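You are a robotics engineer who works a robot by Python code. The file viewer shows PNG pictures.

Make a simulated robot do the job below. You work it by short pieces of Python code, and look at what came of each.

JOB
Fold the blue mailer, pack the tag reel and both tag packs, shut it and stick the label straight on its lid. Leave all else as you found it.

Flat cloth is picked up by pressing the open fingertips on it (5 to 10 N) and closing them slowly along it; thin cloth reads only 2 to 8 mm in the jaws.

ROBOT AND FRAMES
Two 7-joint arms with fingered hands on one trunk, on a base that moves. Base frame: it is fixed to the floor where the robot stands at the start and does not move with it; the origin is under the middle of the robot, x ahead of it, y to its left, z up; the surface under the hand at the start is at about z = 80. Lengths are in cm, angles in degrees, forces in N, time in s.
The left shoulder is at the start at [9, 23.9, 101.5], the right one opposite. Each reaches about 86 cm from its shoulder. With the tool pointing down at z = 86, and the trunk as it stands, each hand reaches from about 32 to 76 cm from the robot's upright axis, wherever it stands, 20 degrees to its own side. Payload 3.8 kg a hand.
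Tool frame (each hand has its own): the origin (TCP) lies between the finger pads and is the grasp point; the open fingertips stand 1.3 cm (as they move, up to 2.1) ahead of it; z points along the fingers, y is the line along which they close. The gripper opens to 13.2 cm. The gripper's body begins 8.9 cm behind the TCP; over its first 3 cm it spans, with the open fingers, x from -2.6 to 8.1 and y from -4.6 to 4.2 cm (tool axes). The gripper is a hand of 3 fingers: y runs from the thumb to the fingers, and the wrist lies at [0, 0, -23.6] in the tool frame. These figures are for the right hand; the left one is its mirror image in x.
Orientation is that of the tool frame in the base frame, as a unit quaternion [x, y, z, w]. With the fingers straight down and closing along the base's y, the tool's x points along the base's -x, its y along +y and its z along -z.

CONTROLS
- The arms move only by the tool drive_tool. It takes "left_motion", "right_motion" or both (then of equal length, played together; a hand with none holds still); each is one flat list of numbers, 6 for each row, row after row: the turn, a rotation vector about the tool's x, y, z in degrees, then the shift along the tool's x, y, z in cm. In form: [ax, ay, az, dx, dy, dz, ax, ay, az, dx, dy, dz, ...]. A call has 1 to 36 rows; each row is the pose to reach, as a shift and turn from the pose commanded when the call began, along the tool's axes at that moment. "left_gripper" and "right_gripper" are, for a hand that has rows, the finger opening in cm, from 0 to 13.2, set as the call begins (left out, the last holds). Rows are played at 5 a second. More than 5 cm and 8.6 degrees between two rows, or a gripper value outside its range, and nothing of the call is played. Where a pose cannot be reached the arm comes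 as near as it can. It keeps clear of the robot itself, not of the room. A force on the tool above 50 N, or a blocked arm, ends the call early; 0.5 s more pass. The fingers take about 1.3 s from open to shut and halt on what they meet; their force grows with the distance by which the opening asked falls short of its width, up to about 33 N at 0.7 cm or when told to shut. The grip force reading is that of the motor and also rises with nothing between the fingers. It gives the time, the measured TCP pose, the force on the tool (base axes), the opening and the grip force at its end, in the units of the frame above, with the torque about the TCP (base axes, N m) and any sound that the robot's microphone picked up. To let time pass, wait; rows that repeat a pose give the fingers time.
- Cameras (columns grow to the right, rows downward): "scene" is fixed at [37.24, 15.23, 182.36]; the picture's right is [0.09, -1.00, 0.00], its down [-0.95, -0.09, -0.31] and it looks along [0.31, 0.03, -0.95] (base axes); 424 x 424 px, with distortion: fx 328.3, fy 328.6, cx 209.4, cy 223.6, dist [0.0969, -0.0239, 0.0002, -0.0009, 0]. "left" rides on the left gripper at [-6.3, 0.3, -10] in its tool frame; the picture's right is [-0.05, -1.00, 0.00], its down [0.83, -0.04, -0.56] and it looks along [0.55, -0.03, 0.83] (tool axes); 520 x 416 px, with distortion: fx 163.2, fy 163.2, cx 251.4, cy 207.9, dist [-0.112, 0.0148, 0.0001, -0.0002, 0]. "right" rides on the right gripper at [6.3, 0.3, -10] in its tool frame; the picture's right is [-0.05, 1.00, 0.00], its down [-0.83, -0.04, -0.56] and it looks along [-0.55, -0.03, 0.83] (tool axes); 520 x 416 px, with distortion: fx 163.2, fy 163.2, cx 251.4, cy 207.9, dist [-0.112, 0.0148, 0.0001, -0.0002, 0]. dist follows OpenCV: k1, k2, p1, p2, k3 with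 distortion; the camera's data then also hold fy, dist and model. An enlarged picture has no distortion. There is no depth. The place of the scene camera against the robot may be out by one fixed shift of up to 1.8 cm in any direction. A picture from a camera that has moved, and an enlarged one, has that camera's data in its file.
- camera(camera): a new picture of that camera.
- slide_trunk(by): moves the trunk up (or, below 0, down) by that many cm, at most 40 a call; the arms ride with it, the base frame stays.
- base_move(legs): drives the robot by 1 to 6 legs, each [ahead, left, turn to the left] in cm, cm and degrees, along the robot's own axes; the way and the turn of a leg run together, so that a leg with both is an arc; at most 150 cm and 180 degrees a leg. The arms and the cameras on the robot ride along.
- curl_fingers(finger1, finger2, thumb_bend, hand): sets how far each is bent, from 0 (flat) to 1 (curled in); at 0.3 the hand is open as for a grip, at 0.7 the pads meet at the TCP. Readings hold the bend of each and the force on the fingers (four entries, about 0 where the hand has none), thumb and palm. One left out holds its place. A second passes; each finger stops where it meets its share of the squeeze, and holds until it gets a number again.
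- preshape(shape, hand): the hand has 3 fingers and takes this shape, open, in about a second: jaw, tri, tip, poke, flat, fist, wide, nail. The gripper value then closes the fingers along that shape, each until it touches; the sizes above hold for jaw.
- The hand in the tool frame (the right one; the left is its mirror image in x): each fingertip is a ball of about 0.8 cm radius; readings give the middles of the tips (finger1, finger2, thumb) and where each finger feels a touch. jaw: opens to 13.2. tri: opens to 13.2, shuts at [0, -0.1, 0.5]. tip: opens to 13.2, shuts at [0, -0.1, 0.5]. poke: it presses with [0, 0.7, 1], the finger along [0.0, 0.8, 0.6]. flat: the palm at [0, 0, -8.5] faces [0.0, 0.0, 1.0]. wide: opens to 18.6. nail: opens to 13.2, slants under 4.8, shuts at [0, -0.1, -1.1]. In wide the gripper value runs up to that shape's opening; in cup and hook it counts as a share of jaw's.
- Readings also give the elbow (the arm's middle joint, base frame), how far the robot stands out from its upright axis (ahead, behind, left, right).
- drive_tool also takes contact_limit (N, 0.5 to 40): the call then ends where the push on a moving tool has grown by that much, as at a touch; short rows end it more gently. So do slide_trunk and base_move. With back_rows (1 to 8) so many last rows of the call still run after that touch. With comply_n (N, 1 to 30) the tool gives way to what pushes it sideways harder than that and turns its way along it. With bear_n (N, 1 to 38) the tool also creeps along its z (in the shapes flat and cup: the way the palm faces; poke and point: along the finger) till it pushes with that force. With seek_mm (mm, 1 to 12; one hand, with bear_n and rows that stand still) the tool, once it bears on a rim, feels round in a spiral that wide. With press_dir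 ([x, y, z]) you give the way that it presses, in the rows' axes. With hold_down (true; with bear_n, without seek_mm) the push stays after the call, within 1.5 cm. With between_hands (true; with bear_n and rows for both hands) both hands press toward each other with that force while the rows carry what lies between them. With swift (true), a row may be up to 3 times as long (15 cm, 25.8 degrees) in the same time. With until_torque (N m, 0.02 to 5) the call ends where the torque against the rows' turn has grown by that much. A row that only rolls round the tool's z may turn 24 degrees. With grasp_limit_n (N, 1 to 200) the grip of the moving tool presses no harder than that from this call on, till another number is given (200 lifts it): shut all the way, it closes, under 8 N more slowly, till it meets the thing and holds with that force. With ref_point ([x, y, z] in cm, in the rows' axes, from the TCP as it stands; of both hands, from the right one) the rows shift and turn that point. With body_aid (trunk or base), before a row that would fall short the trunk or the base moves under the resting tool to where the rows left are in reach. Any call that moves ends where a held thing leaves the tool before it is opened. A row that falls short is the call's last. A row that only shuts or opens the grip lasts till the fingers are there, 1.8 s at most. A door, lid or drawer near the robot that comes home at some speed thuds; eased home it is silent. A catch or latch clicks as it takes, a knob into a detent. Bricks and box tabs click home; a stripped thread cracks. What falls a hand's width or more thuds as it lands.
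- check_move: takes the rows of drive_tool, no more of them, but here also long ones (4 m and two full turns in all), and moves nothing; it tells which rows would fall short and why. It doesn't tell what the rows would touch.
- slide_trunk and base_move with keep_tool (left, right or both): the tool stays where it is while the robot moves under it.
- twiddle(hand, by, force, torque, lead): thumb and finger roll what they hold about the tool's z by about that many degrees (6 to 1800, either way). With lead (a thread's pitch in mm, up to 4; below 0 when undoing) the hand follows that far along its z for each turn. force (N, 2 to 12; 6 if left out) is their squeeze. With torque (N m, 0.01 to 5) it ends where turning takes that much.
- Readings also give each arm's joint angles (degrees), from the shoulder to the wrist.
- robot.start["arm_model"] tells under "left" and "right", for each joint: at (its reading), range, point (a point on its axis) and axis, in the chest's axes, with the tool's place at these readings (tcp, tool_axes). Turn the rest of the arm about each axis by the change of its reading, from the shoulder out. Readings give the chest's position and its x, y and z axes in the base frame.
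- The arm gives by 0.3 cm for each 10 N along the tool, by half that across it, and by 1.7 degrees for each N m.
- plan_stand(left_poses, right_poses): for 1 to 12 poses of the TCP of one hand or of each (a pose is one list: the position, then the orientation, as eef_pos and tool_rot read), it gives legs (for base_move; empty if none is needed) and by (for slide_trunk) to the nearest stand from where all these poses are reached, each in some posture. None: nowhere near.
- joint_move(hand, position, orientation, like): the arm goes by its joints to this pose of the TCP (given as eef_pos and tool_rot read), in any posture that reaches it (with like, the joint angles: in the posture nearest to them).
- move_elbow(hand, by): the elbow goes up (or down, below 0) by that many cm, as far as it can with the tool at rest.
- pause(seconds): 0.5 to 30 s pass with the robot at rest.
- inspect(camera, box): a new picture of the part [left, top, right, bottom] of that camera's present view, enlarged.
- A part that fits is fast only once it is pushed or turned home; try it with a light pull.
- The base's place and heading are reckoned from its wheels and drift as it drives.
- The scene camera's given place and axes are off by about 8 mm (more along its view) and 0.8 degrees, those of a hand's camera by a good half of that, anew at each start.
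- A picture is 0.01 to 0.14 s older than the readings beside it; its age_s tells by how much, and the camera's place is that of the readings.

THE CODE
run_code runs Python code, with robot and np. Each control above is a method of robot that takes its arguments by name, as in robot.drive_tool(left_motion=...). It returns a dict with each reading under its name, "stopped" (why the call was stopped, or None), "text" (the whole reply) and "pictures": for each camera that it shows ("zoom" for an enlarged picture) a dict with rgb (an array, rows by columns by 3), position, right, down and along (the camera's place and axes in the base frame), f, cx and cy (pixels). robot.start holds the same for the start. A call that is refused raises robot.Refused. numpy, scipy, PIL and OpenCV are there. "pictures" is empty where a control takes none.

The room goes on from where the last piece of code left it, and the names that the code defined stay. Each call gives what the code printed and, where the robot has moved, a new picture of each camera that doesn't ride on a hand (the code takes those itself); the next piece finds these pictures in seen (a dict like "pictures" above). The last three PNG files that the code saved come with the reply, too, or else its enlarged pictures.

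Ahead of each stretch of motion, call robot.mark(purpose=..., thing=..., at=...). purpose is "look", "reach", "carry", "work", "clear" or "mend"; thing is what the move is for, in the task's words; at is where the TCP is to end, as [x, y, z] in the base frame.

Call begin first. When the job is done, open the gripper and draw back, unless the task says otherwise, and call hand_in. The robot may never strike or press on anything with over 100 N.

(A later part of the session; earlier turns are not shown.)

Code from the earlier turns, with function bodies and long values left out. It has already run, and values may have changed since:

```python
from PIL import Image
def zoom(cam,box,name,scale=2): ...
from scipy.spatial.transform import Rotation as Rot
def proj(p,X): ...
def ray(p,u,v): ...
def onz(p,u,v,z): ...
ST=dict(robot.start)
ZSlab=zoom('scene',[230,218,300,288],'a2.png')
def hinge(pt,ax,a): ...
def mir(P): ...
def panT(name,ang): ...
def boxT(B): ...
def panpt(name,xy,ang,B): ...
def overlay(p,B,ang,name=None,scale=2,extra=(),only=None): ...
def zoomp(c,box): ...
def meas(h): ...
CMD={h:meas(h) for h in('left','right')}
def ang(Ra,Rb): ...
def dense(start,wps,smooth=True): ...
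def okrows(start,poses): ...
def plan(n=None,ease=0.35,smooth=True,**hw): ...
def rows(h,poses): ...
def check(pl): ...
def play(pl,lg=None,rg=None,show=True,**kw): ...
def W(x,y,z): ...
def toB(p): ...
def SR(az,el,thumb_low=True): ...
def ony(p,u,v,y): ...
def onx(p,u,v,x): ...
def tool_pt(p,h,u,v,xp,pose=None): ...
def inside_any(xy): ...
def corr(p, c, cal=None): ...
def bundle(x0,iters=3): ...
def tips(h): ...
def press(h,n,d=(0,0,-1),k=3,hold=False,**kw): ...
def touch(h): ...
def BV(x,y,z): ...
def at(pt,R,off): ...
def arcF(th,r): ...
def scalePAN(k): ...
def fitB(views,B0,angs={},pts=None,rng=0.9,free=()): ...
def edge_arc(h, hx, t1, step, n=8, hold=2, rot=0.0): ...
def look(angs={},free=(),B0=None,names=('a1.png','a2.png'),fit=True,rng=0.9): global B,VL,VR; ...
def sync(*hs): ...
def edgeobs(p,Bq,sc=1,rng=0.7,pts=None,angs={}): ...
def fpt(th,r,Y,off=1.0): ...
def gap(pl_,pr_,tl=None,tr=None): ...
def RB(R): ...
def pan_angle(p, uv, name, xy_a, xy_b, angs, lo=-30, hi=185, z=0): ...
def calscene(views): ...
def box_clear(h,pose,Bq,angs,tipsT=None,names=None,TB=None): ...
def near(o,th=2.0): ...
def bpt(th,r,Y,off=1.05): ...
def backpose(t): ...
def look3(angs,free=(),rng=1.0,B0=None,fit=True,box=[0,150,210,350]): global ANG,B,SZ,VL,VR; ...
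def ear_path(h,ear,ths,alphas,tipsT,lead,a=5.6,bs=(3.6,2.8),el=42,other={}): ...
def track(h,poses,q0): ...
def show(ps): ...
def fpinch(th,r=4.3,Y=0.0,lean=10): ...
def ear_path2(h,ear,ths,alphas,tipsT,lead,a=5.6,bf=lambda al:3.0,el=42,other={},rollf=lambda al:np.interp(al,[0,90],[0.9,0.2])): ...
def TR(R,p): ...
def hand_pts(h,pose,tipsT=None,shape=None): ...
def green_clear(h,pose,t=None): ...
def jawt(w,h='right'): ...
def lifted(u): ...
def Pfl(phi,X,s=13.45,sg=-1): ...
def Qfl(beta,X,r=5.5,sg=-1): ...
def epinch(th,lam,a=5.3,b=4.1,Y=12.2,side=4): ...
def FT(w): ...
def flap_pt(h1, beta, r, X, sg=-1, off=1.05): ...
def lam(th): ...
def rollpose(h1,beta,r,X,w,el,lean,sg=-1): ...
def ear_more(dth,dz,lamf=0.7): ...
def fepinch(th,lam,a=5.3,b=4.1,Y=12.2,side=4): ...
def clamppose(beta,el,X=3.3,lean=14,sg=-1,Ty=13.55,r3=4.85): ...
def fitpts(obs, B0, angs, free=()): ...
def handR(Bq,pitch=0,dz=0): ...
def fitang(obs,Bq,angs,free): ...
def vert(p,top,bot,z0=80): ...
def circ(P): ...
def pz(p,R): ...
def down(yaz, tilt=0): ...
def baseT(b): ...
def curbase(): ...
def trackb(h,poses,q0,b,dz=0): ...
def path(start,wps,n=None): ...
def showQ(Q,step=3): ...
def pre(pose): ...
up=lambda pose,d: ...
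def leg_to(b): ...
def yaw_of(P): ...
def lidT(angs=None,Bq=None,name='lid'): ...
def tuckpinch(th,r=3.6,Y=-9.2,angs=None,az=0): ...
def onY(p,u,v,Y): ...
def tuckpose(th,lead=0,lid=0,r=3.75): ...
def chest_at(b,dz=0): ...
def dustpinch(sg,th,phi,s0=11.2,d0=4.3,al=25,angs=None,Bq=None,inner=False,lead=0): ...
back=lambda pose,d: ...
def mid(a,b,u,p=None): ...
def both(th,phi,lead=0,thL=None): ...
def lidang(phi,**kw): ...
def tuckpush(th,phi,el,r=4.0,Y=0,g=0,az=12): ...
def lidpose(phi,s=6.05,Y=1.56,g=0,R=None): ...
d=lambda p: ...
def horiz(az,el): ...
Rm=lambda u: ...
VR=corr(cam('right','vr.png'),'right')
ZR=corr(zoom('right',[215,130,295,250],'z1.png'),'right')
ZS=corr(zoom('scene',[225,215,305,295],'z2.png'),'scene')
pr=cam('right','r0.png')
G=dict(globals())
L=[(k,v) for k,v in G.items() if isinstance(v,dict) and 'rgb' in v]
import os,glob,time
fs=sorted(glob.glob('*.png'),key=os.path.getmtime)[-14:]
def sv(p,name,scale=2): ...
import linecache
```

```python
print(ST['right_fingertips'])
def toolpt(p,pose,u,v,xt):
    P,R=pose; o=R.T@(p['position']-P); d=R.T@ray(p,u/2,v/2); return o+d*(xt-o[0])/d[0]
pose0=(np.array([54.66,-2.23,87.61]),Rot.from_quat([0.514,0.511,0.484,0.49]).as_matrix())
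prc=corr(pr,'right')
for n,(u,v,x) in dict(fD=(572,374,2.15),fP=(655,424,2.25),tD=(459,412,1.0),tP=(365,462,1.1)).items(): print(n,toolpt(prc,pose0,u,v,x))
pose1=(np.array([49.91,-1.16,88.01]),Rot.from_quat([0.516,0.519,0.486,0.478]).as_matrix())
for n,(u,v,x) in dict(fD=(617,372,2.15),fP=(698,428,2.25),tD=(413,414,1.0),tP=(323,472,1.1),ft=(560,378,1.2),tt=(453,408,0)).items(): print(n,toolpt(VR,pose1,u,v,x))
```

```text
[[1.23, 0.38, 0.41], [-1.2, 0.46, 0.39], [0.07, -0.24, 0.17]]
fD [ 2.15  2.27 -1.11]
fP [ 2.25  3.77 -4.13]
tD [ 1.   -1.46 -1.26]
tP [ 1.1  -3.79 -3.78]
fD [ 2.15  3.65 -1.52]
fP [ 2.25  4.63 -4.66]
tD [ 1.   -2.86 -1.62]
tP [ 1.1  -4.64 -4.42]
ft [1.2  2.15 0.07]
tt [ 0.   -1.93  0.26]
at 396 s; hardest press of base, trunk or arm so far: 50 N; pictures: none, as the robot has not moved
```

```python
Rd=horiz(0,32); w=5.5
above=at([59.0,-2.0,87.65+0.8+0.55],Rd,FT(w))
cur=CMD['right']
wp=[mid(cur,above,0.35,p=cur[0]+np.array([0.0,0,0.3])),mid(cur,above,0.75,p=above[0]+np.array([-1.0,0,0.9])),above]
pl=plan(n=8,ease=0.7,right=wp); check(pl)
for p,R in pl['right']: print(np.round(p+R@FT(w),2),np.round(p+R@np.array(jawt(w)[2]),2))
showQ(trackb('right',pl['right'],ST['right_joint angles'],curbase()),2)
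```

```text
check: 8 rows; every row is in reach
right fingertips at the last pose, as now bent (base frame): [[57.3, -0.6, 86.4], [57.3, -3.0, 86.4], [56.8, -1.8, 85.9]]
[54.26 -2.23 91.28] [53.55 -2.24 84.06]
[54.47 -2.23 91.35] [53.33 -2.24 84.19]
[54.74 -2.23 91.31] [53.05 -2.24 84.26]
[55.55 -2.16 91.03] [53.28 -2.16 84.15]
[57.   -2.03 90.48] [54.16 -2.03 83.81]
[58.02 -2.   89.91] [54.68 -2.   83.48]
[58.66 -2.   89.36] [54.95 -2.   83.13]
[59. -2. 89.] [55.07 -2.   82.9 ]
0 [ 33  86 -41  95 -66 -30 152] 0.01 [  5.  -6. 105.]
2 [ 37  91 -44  97 -52 -24 144] 0.05 [  5.  -6. 109.]
4 [ 56  94 -61  96 -28 -15 126] 0.13 [  8.  -6. 111.]
6 [ 81  94 -87  92  -3 -11 108] 0.14 [ 11.  -5. 114.]
7 [ 88  93 -96  91   3 -10 103] 0.09 [ 11.  -4. 115.]
at 396 s; hardest press of base, trunk or arm so far: 50 N; pictures: scene
```

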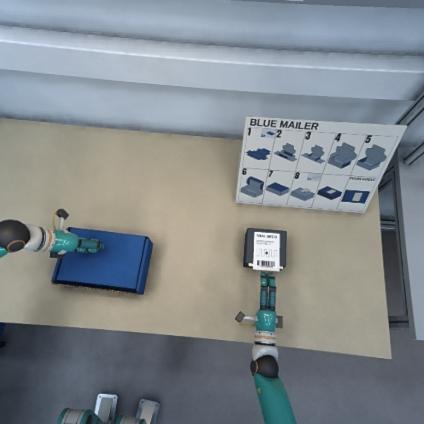

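```python
pl=plan(n=10,ease=0.7,right=wp)
robot.mark(purpose='mend',thing='label',at=[float(v) for v in above[0]])
r=play(pl,rg=5.5)
pR,RR=meas('right'); print([np.round(pR+RR@np.array(t),2) for t in ST['right_fingertips']], ST['right_elbow'])
ZS=corr(zoom('scene',[235,220,300,285],'z1.png'),'scene')
ZR=corr(zoom('right',[190,100,350,260],'z2.png'),'right')
```

```text
t=398.2 stop=None
 l p=[57.95, 46.97, 91.1] F=[-0.4, -0.2, 1.1] T=[0.0, 0.01, 0.02] w=0.48 g=0.1 ff=[0.0, 0.0, 0.1, 0.1, 0.0, 0.1] q=[123, 46, -104, 74, -53, 45, -48]
 r p=[56.71, -1.8, 86.17] F=[0.5, 0.5, -0.9] T=[0.0, 0.0, 0.0] w=5.49 g=0.0 ff=[0.0, 0.0, 0.0, 0.0, 0.0, 0.0] q=[86, 93, -92, 91, 10, -10, 96]
   right err [ 0.04  0.2  -0.04] 0.4
[array([59.02, -0.63, 88.84]), array([58.96, -3.01, 88.84]), array([55.14, -1.79, 82.95])] [10.88, -4.27, 114.17]
at 398 s; hardest press of base, trunk or arm so far: 50 N; pictures: scene, z1.png, z2.png
```

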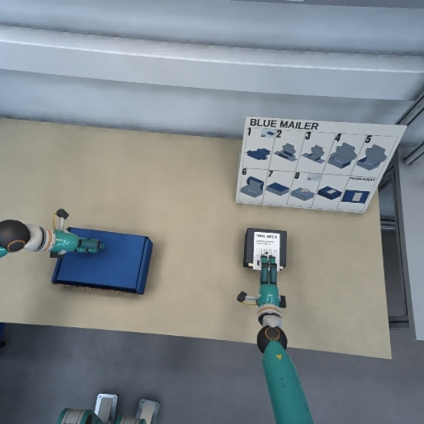

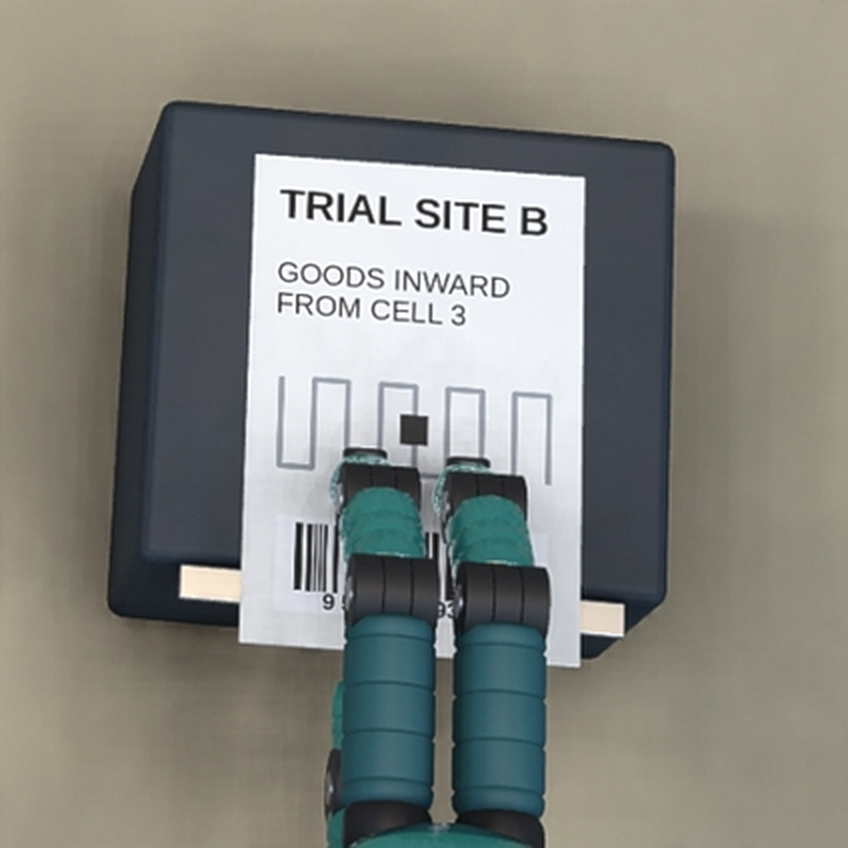

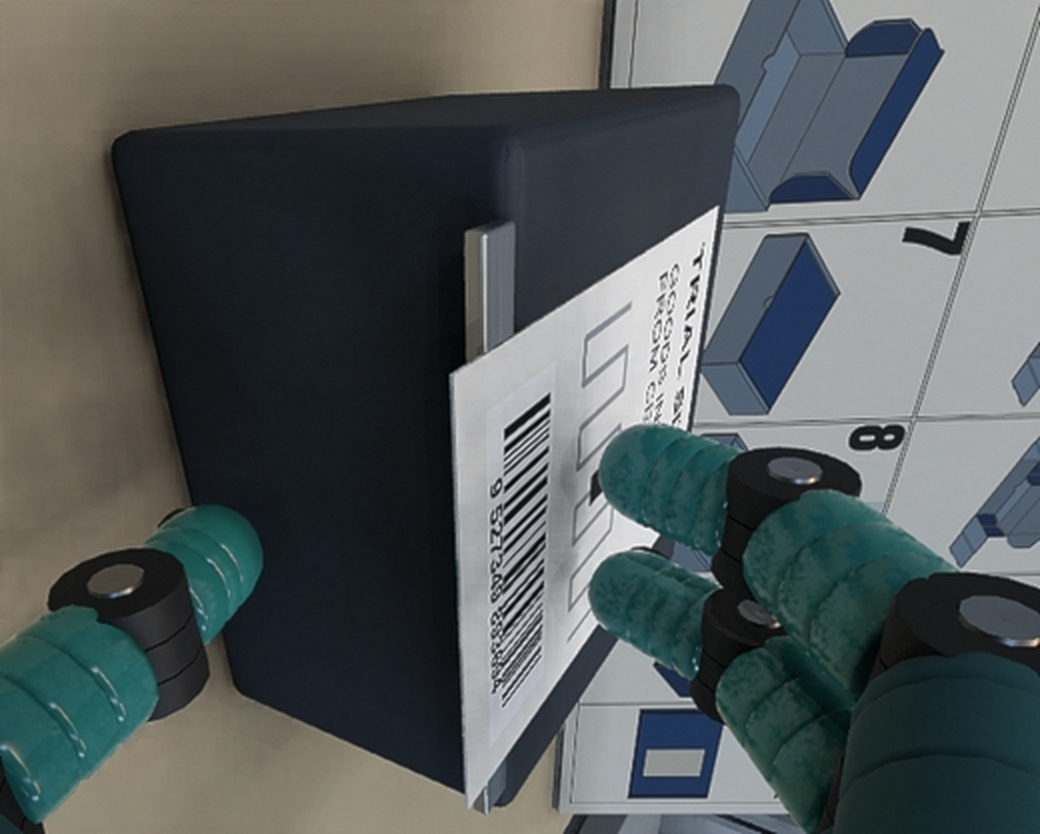

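```python
r=press('right',2.5,k=3); print(ST['right_mean force'],ST.get('right_touch'))
pR,RR=meas('right'); print([np.round(pR+RR@np.array(t),2) for t in ST['right_fingertips']])
cur=CMD['right']; tgt=(cur[0]+np.array([-2.2,0,0]),cur[1])
robot.mark(purpose='mend',thing='label',at=[float(v) for v in tgt[0]])
r=play(plan(n=8,ease=0.3,right=[tgt]),bear_n=2.5,press_dir=[float(v) for v in cur[1].T@np.array([0,0,-1.])])
pR,RR=meas('right'); print([np.round(pR+RR@np.array(t),2) for t in ST['right_fingertips']])
ZS=corr(zoom('scene',[235,220,300,285],'z1.png'),'scene')
ZR=corr(zoom('right',[190,100,350,260],'z2.png'),'right')
```

```text
t=399.2 stop=None
 l p=[57.95, 46.98, 91.1] F=[0.2, 0.4, -0.1] T=[0.0, 0.02, 0.01] w=0.48 g=0.1 ff=[0.0, 0.1, 0.0, 0.0, 0.0, 0.0] q=[123, 46, -104, 74, -53, 45, -48]
 r p=[56.72, -1.73, 85.94] F=[-1.2, -0.7, 0.2] T=[-0.03, 0.02, -0.02] w=5.49 g=0.0 ff=[0.1, 0.1, 0.1, 0.0, 0.1, 0.0] q=[85, 93, -91, 91, 9, -10, 97]
[-0.14, 0.26, -0.06] [None, None, [0.04, -3.37, 0.98]]
[array([59.03, -0.56, 88.61]), array([58.97, -2.94, 88.61]), array([55.15, -1.72, 82.72])]
t=401.1 stop=None
 l p=[57.95, 47.0, 91.1] F=[0.1, 0.6, 0.3] T=[-0.01, 0.01, -0.01] w=0.48 g=0.0 ff=[0.1, 0.1, 0.0, 0.0, 0.1, 0.1] q=[123, 46, -104, 74, -53, 45, -48]
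 r p=[54.51, -1.89, 85.3] F=[1.0, 0.0, 2.5] T=[-0.03, 0.0, 0.01] w=5.65 g=0.1 ff=[1.2, 1.2, 0.0, 0.1, 0.1, 0.0] q=[77, 96, -84, 95, 3, -11, 101]
  >right_touch: [[1.13, 3.19, 0.96], [-1.21, 3.24, 0.91], -]
[array([56.87, -0.69, 88.18]), array([56.92, -3.06, 88.12]), array([52.94, -1.88, 82.08])]
at 401 s; hardest press of base, trunk or arm so far: 50 N; pictures: scene, z1.png, z2.png
```

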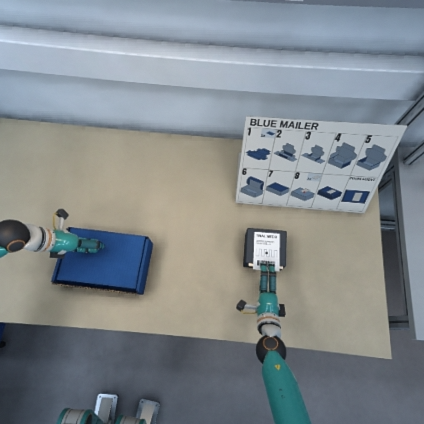

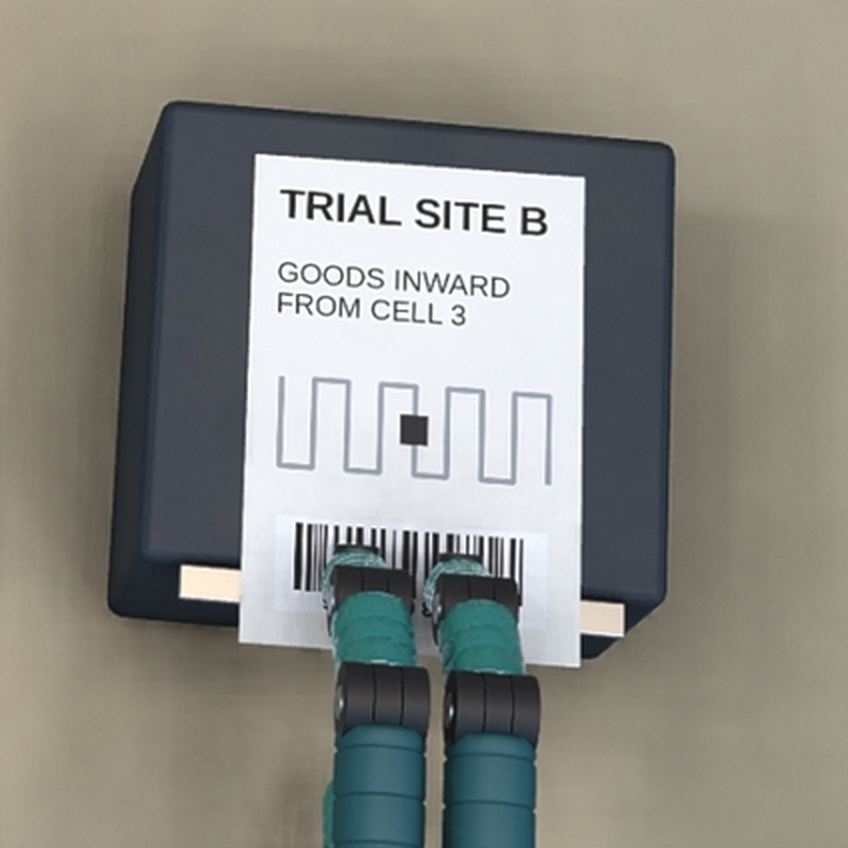

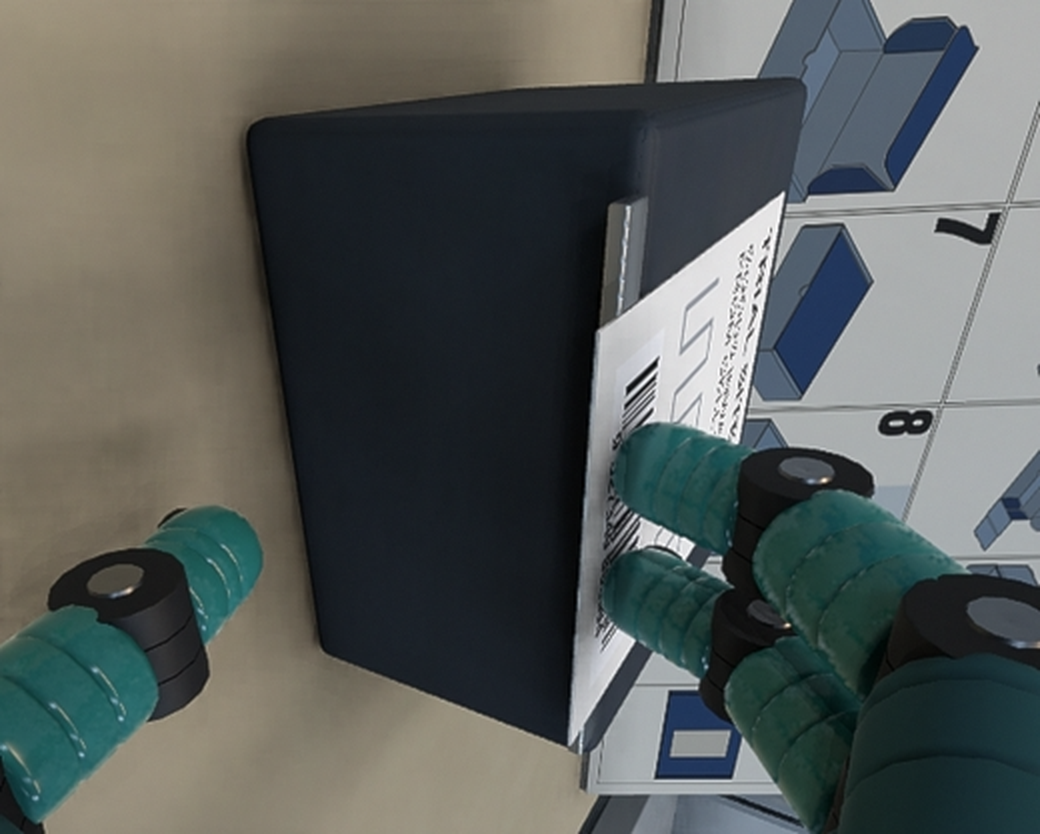

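```python
sync('right'); cur=CMD['right']
fw=(cur[0]+np.array([2.3,-0.1,0.25]),cur[1])
robot.mark(purpose='mend',thing='label',at=[float(v) for v in fw[0]])
r=play(plan(n=6,ease=0.5,right=[(cur[0]+np.array([0.2,0,0.7]),cur[1]),(fw[0]+np.array([-0.3,0,0.45]),cur[1]),fw]))
r=press('right',10,k=5); print(ST['right_mean force'])
pR,RR=meas('right'); print([np.round(pR+RR@np.array(t),2) for t in ST['right_fingertips']])
ZS=corr(zoom('scene',[235,220,300,285],'z1.png'),'scene')
```

```text
t=402.7 stop=None
 l p=[57.96, 46.98, 91.11] F=[-0.2, 0.6, -0.4] T=[0.03, -0.02, 0.01] w=0.48 g=0.0 ff=[0.1, 0.0, 0.0, 0.1, 0.0, 0.0] q=[123, 46, -104, 74, -53, 45, -48]
 r p=[56.76, -1.85, 85.62] F=[-0.8, -0.3, 1.0] T=[0.0, -0.04, 0.0] w=5.49 g=0.1 ff=[0.3, 0.3, 0.1, 0.0, 0.0, 0.0] q=[83, 93, -89, 91, 9, -10, 96]
   right err [-0.05  0.14  0.07] 0.1
t=404.2 stop=None
 l p=[57.96, 47.09, 91.24] F=[-0.3, 0.4, 0.1] T=[0.03, -0.02, 0.0] w=0.48 g=0.0 ff=[0.1, 0.1, 0.0, 0.0, 0.0, 0.0] q=[123, 46, -104, 74, -53, 45, -48]
 r p=[56.76, -2.03, 85.03] F=[-2.6, 0.0, 8.9] T=[0.0, -0.23, 0.02] w=5.74 g=0.1 ff=[4.4, 4.5, 0.0, 0.1, 0.1, 0.0] q=[78, 92, -84, 90, 6, -10, 98]
  >right_touch: [[1.24, 3.26, 0.82], [-1.16, 3.28, 0.82], -]
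[-1.39, 0.6, 5.76]
[array([59.18, -0.78, 87.96]), array([59.13, -3.22, 88.  ]), array([55.23, -2.03, 81.79])]
at 404 s; hardest press of base, trunk or arm so far: 50 N; pictures: scene, z1.png
```

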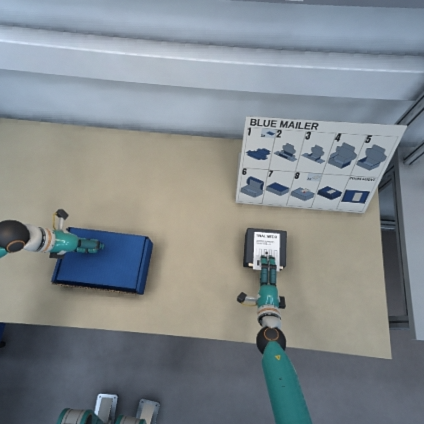

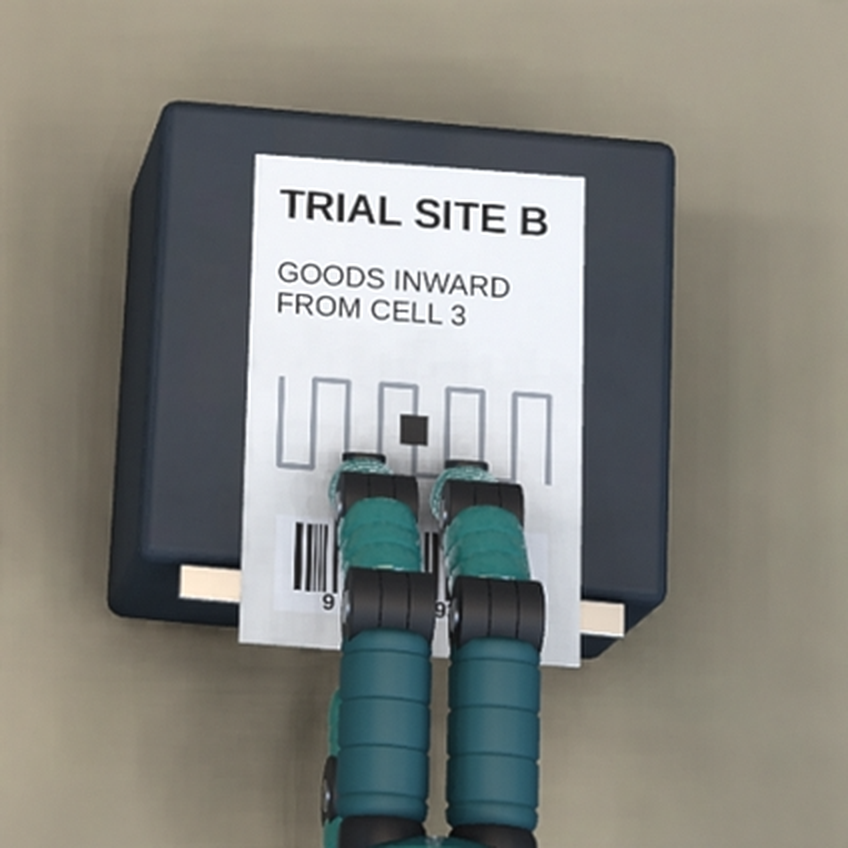

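```python
cur=CMD['right']; tgt=(cur[0]+np.array([-0.9,0,0]),cur[1])
robot.mark(purpose='mend',thing='label',at=[float(v) for v in cur[0]+np.array([-2.4,0,0])])
pdn=[float(v) for v in cur[1].T@np.array([0,0,-1.])]
r=play(plan(n=4,ease=0.2,right=[tgt]),bear_n=10,press_dir=pdn)
pR,RR=meas('right'); print([np.round(pR+RR@np.array(t),2) for t in ST['right_fingertips']])
ZS=corr(zoom('scene',[235,220,300,285],'z1.png'),'scene')
ZR=corr(zoom('right',[190,100,350,260],'z2.png'),'right')
```

```text
t=405.5 stop=None
 l p=[57.8, 47.13, 91.1] F=[0.1, -0.9, 0.2] T=[-0.01, 0.0, -0.02] w=0.48 g=0.0 ff=[0.0, 0.0, 0.1, 0.0, 0.0, 0.0] q=[123, 46, -104, 74, -53, 45, -48]
 r p=[56.05, -1.92, 85.18] F=[5.9, 1.0, 10.8] T=[-0.02, -0.15, -0.03] w=5.7 g=0.1 ff=[5.3, 5.4, 0.0, 0.0, 0.0, 0.1] q=[77, 93, -83, 92, 5, -10, 99]
  >right_touch: [[1.19, 3.31, 0.91], [-1.21, 3.31, 0.96], -]
[array([58.51, -0.7 , 88.06]), array([58.59, -3.12, 88.11]), array([54.53, -1.92, 81.94])]
at 405 s; hardest press of base, trunk or arm so far: 50 N; pictures: scene, z1.png, z2.png
```

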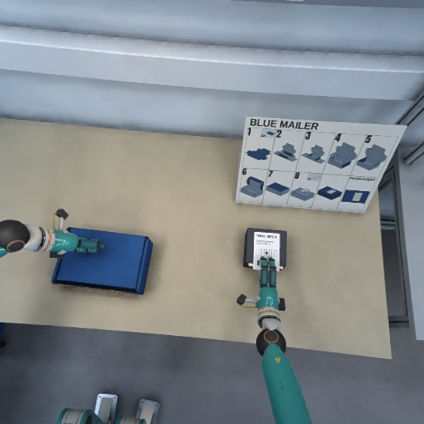

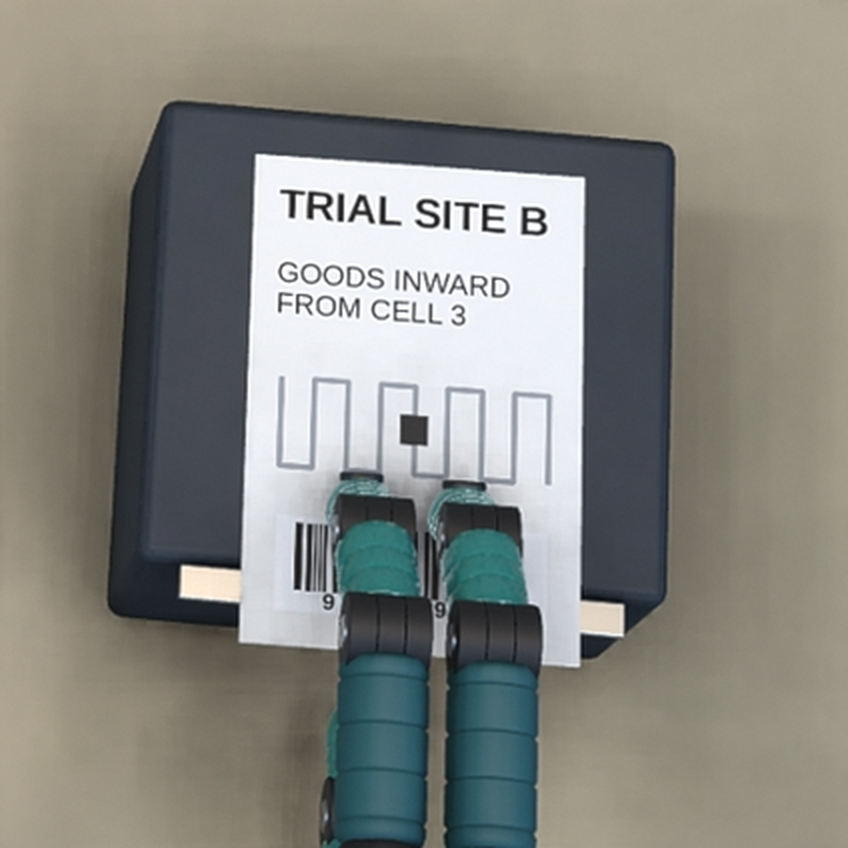

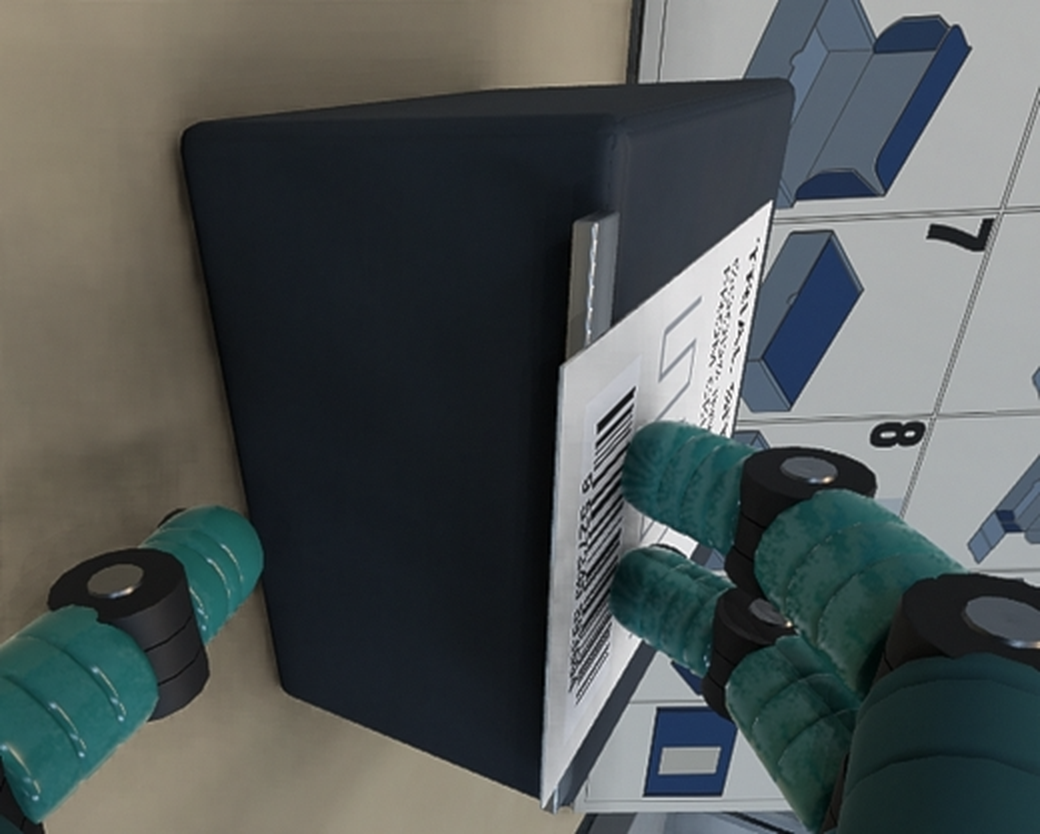

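```python
poseA=meas('right')
ZA=corr(zoom('right',[255,132,305,182],'z1.png'),'right')
ZB=corr(zoom('right',[180,185,230,235],'z2.png'),'right')
ZC=corr(zoom('scene',[245,255,285,280],'z3.png'),'scene')
```

```text
at 405 s; hardest press of base, trunk or arm so far: 50 N; pictures: z1.png, z2.png, z3.png
```

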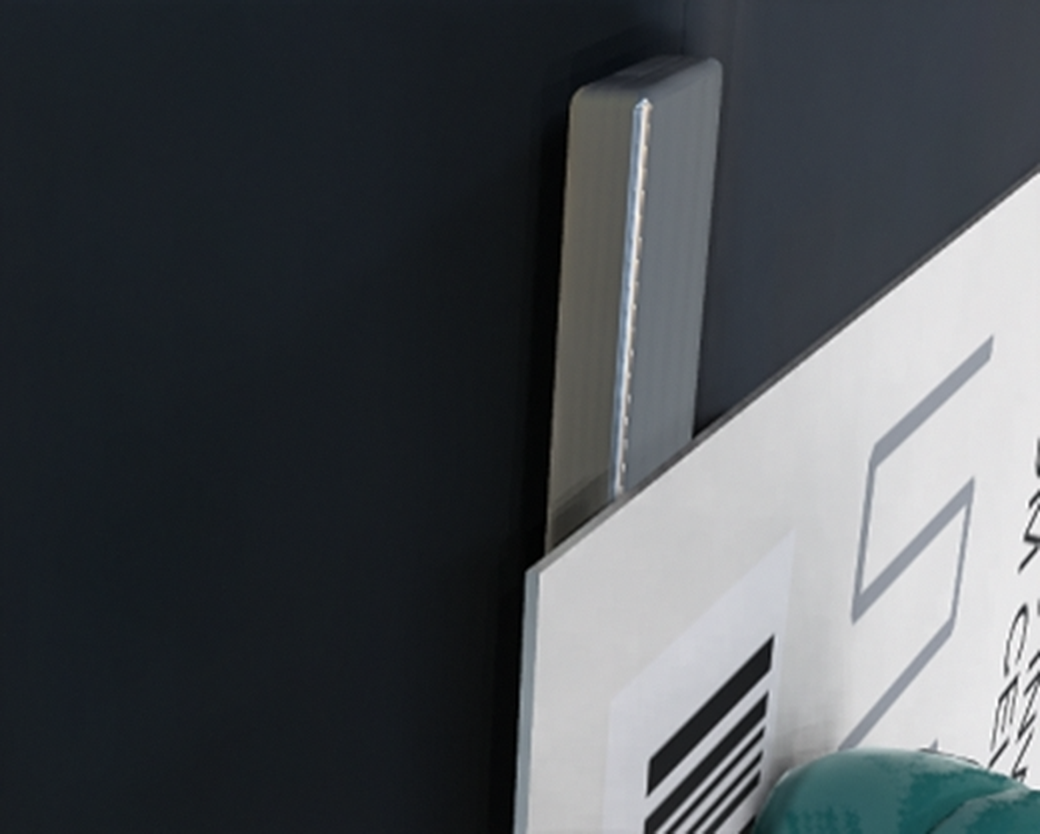

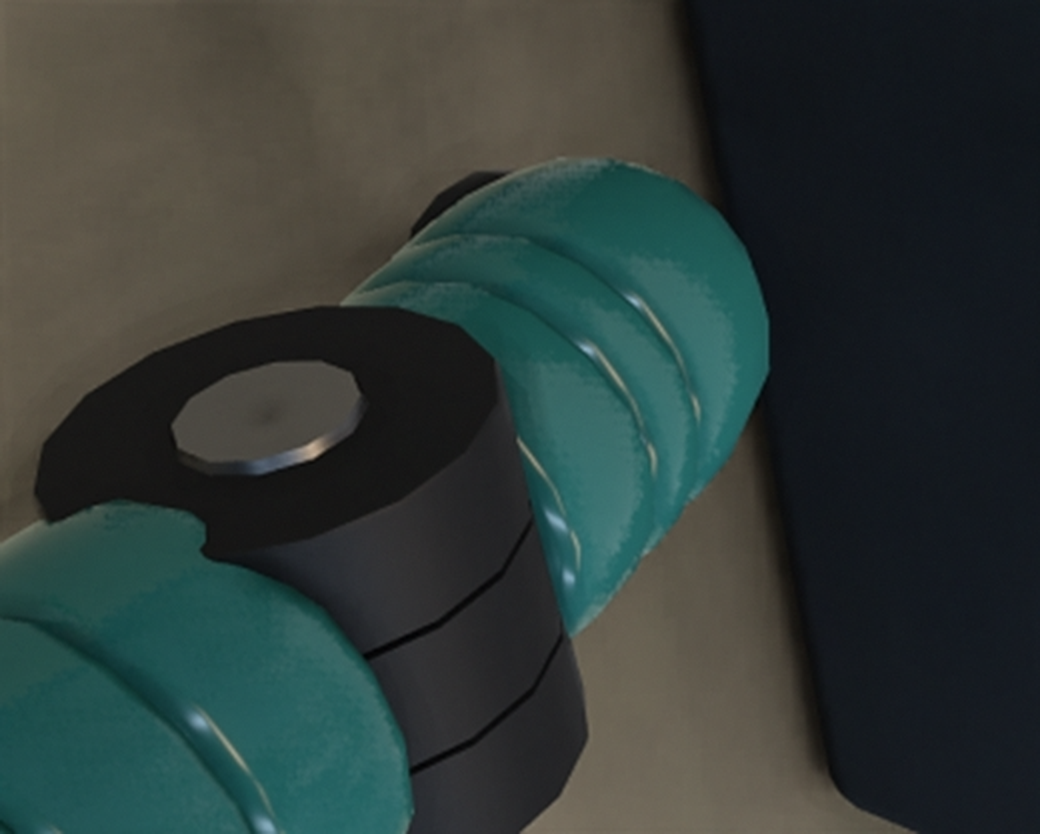

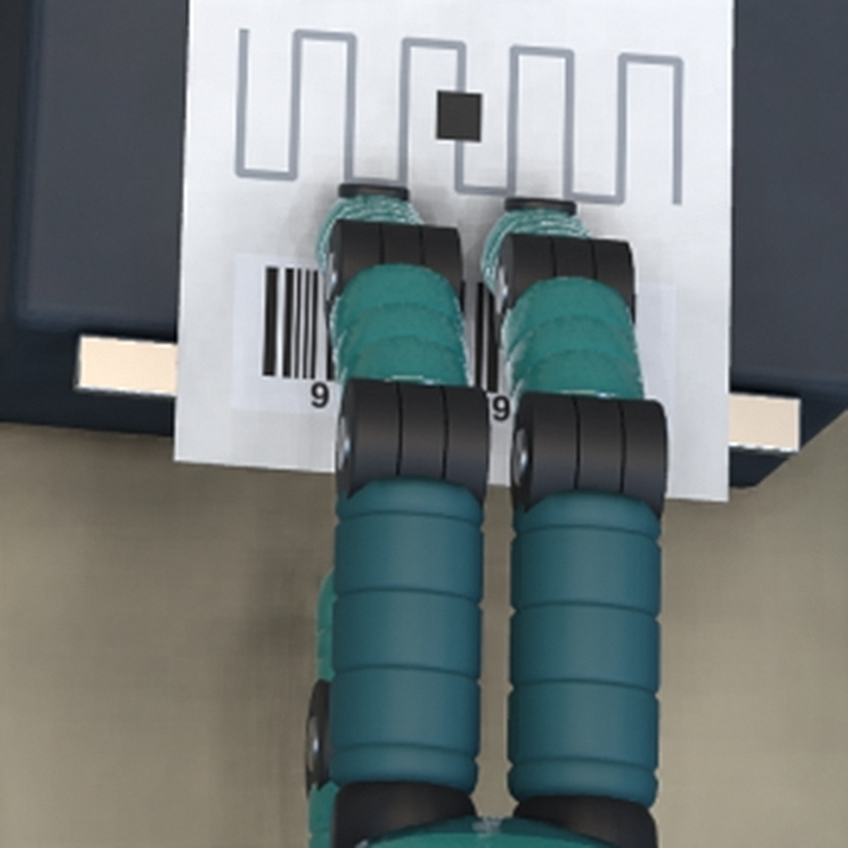

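```python
pR,RR=meas('right'); T=np.array([pR+RR@np.array(t) for t in ST['right_fingertips']]); print(T)
S=np.array([onz(ZC,u/2,v/2,88.08+0.16) for u,v in [(374,250),(541,264)]]); off=(T[:2]-S).mean(0); print(S,off)
zt=87.49
E=np.array([onz(ZC,u/2,v/2,zt+0.16) for u,v in [(174,459),(728,501)]])+off; print('edge',E)
Bf=np.array([onz(ZC,u/2,v/2,zt+0.1) for u,v in [(74,390),(798,452),(76,335),(800,397)]])+off; print('bar',Bf)
# right camera
print('proj',proj(ZA,E)*2,proj(ZA,Bf)*2)
for z in (87.3,87.4,87.5): print(z,onz(ZA,540/2,571/2,z),onz(ZA,643/2,100/2,z-0.08),onz(ZA,721/2,62/2,z-0.08))
print(proj(ZB,T[2:])*2, ZB['f']*2*0.8/np.linalg.norm(T[2]-ZB['position']), ZA['position'])
```

```text
[[58.51 -0.7  88.06]
 [58.59 -3.12 88.11]
 [54.53 -1.92 81.94]]
[[58.75 -0.35 88.24]
 [58.75 -2.64 88.24]] [-0.2  -0.41 -0.16]
edge [[55.53  1.78 87.49]
 [55.61 -5.81 87.49]]
bar [[56.37  3.19 87.43]
 [56.38 -6.76 87.43]
 [57.14  3.2  87.43]
 [57.15 -6.77 87.43]]
proj [[ 477.25  554.88]
 [ 433.71 2020.81]] [[ 577.46   66.3 ]
 [ 478.67 2034.85]
 [ 659.64   25.86]
 [ 533.58 1941.67]]
87.3 [56.59  1.36 87.3 ] [57.6   2.87 87.22] [58.47  2.86 87.22]
87.4 [56.34  1.45 87.4 ] [57.33  2.92 87.32] [58.17  2.91 87.32]
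87.5 [56.09  1.55 87.5 ] [57.06  2.97 87.42] [57.88  2.96 87.42]
[[545.89 348.25]] 160.63613885559528 [47.45  4.71 90.96]
at 405 s; hardest press of base, trunk or arm so far: 50 N; pictures: none, as the robot has not moved
```

```python
sync('right'); cur=CMD['right']
Rp=horiz(0.5,25); w=1.4; TH=np.array(jawt(w)[2])
def thumbpose(x,z=86.43,y=-2.15): return at([x,y,z],Rp,TH)
pre=thumbpose(52.9); print(pre[0], pre[0]+Rp@FT(w), pre[0]+Rp@FT(0), pre[0]+Rp@FT(5.5), pre[0]+Rp@np.array(jawt(5.5)[2]))
wp=[(cur[0]+np.array([-0.15,0,0.9]),cur[1]),mid(cur,pre,0.6,p=np.array([54.3,-2.1,87.3])),pre]
pl=plan(n=7,ease=0.6,right=wp); check(pl)
for p,R in pl['right']: print(np.round(p+R@FT(5.5),2),np.round(p+R@np.array(jawt(5.5)[2]),2))
robot.mark(purpose='mend',thing='label',at=[float(v) for v in pre[0]])
r=play(pl)
r=play({'right':[CMD['right']]*2},rg=1.4)
pR,RR=meas('right'); print([np.round(pR+RR@np.array(t),2) for t in ST['right_fingertips']],ST['right_elbow'])
ZS=corr(zoom('scene',[235,225,300,290],'z1.png'),'scene')
ZR=corr(zoom('right',[200,130,320,250],'z2.png'),'right')
```

```text
[53.21 -2.15 88.05] [54.32 -2.14 89.24] [54.03 -2.14 88.61] [55.19 -2.13 91.1 ] [52.03 -2.16 84.57]
check: 7 rows; every row is in reach
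right fingertips at the last pose, as now bent (base frame): [[55.2, -0.9, 90.5], [55.2, -3.3, 90.6], [51.8, -2.2, 84.0]]
[58.31 -1.92 88.44] [54.46 -1.92 82.29]
[58.14 -1.92 89.01] [54.32 -1.92 82.84]
[57.58 -1.97 89.54] [53.91 -1.98 83.29]
[56.77 -2.06 90.03] [53.26 -2.07 83.68]
[56.08 -2.1  90.49] [52.72 -2.12 84.07]
[55.54 -2.12 90.87] [52.3  -2.15 84.38]
[55.19 -2.13 91.1 ] [52.03 -2.16 84.57]
t=407.4 stop=None
 l p=[58.02, 46.99, 91.17] F=[0.6, -0.1, 0.0] T=[0.03, -0.02, 0.01] w=0.48 g=0.0 ff=[0.0, 0.0, 0.0, 0.0, 0.0, 0.1] q=[123, 46, -104, 74, -53, 45, -48]
 r p=[53.01, -2.16, 87.41] F=[0.2, 0.2, 0.3] T=[0.01, -0.02, -0.01] w=5.43 g=0.1 ff=[0.1, 0.0, 0.0, 0.0, 0.0, 0.1] q=[54, 98, -59, 100, -16, -14, 116]
   right err [-0.2  -0.01 -0.64] 0.8
t=409.3 stop=None
 l p=[58.01, 46.99, 91.15] F=[0.0, -0.8, 0.1] T=[-0.01, 0.02, 0.02] w=0.48 g=0.0 ff=[0.1, 0.0, 0.1, 0.0, 0.1, 0.0] q=[123, 46, -104, 74, -53, 45, -48]
 r p=[53.01, -2.16, 87.38] F=[0.6, -0.2, 0.4] T=[-0.03, -0.01, -0.03] w=1.19 g=0.1 ff=[0.0, 0.1, 0.0, 0.0, 0.0, 0.0] q=[54, 98, -59, 100, -16, -14, 116]
   right err [-0.2  -0.01 -0.67] 0.8
[array([54.02, -0.87, 88.27]), array([54.06, -3.39, 88.37]), array([52.78, -2.19, 85.98])] [6.16, -5.7, 113.02]
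at 409 s; hardest press of base, trunk or arm so far: 50 N; pictures: scene, z1.png, z2.png
```

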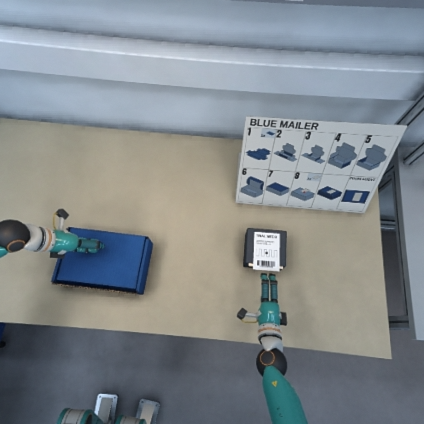

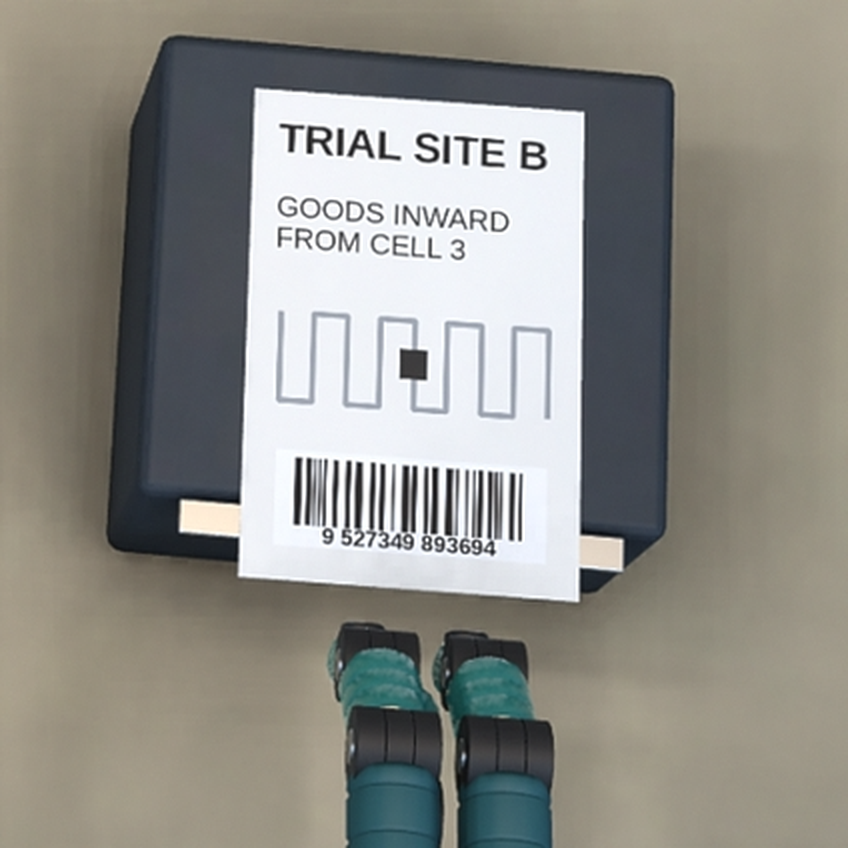

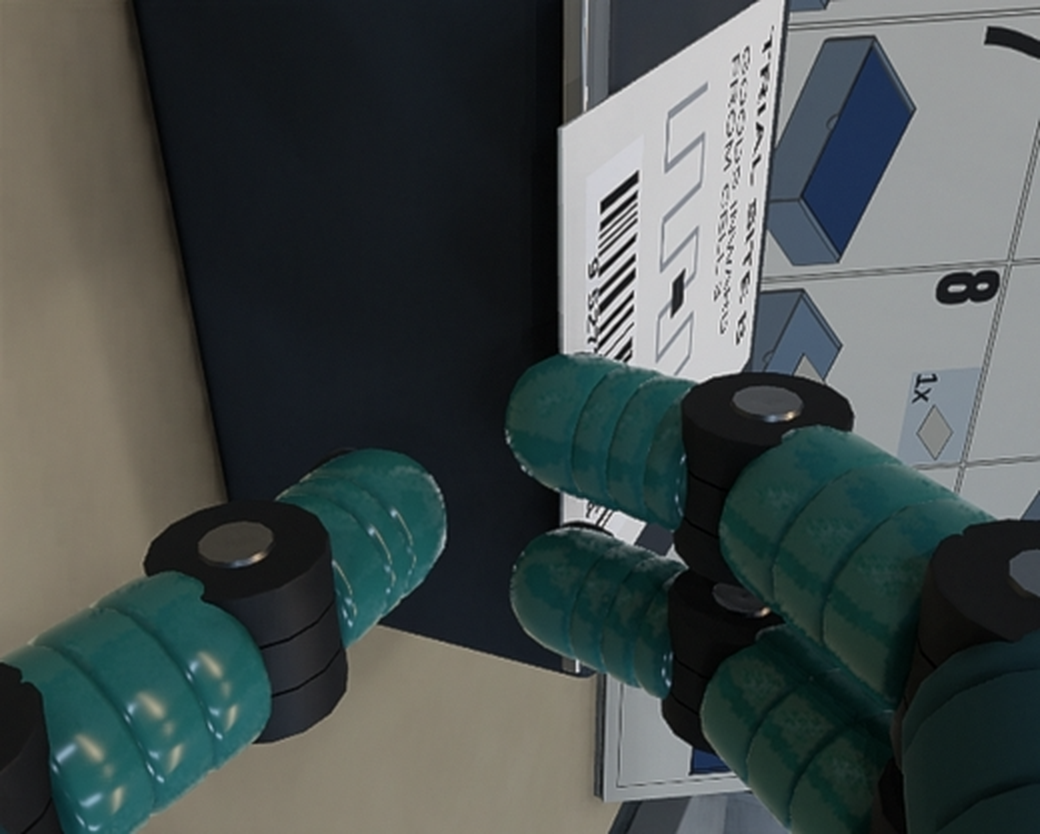

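```python
sync('right'); cur=CMD['right']
pR,RR=meas('right'); T=np.array([pR+RR@np.array(t) for t in ST['right_fingertips']])
dz=86.43-T[2,2]
a=(cur[0]+np.array([0.4,0,dz]),cur[1]); b=(cur[0]+np.array([55.35-T[2,0],0,dz]),cur[1])
robot.mark(purpose='reach',thing='label',at=[float(v) for v in b[0]+np.array([0.6,0,0])])
r=play(plan(n=8,ease=0.3,smooth=False,right=[a,b]),contact_limit=3)
pR,RR=meas('right'); print([np.round(pR+RR@np.array(t),2) for t in ST['right_fingertips']],ST['right_elbow'])
ZS=corr(zoom('scene',[235,225,300,290],'z1.png'),'scene')
ZR=corr(zoom('right',[200,130,320,250],'z2.png'),'right')
```

```text
t=411.3 stop=None
 l p=[58.02, 46.99, 91.14] F=[-0.3, 0.3, 0.5] T=[-0.01, -0.02, 0.03] w=0.48 g=0.1 ff=[0.1, 0.0, 0.0, 0.1, 0.1, 0.1] q=[123, 46, -104, 74, -53, 45, -48]
 r p=[55.65, -2.14, 87.77] F=[-0.9, 0.7, -0.6] T=[0.01, 0.04, 0.05] w=1.34 g=0.1 ff=[0.0, 0.1, 0.0, 0.0, 0.0, 0.1] q=[62, 95, -66, 95, -8, -12, 108]
   right err [ 0.07  0.02 -0.06] 0.2
[array([56.74, -0.86, 88.84]), array([56.76, -3.4 , 88.92]), array([55.32, -2.09, 86.13])] [8.17, -5.36, 112.45]
at 411 s; hardest press of base, trunk or arm so far: 50 N; pictures: scene, z1.png, z2.png
```

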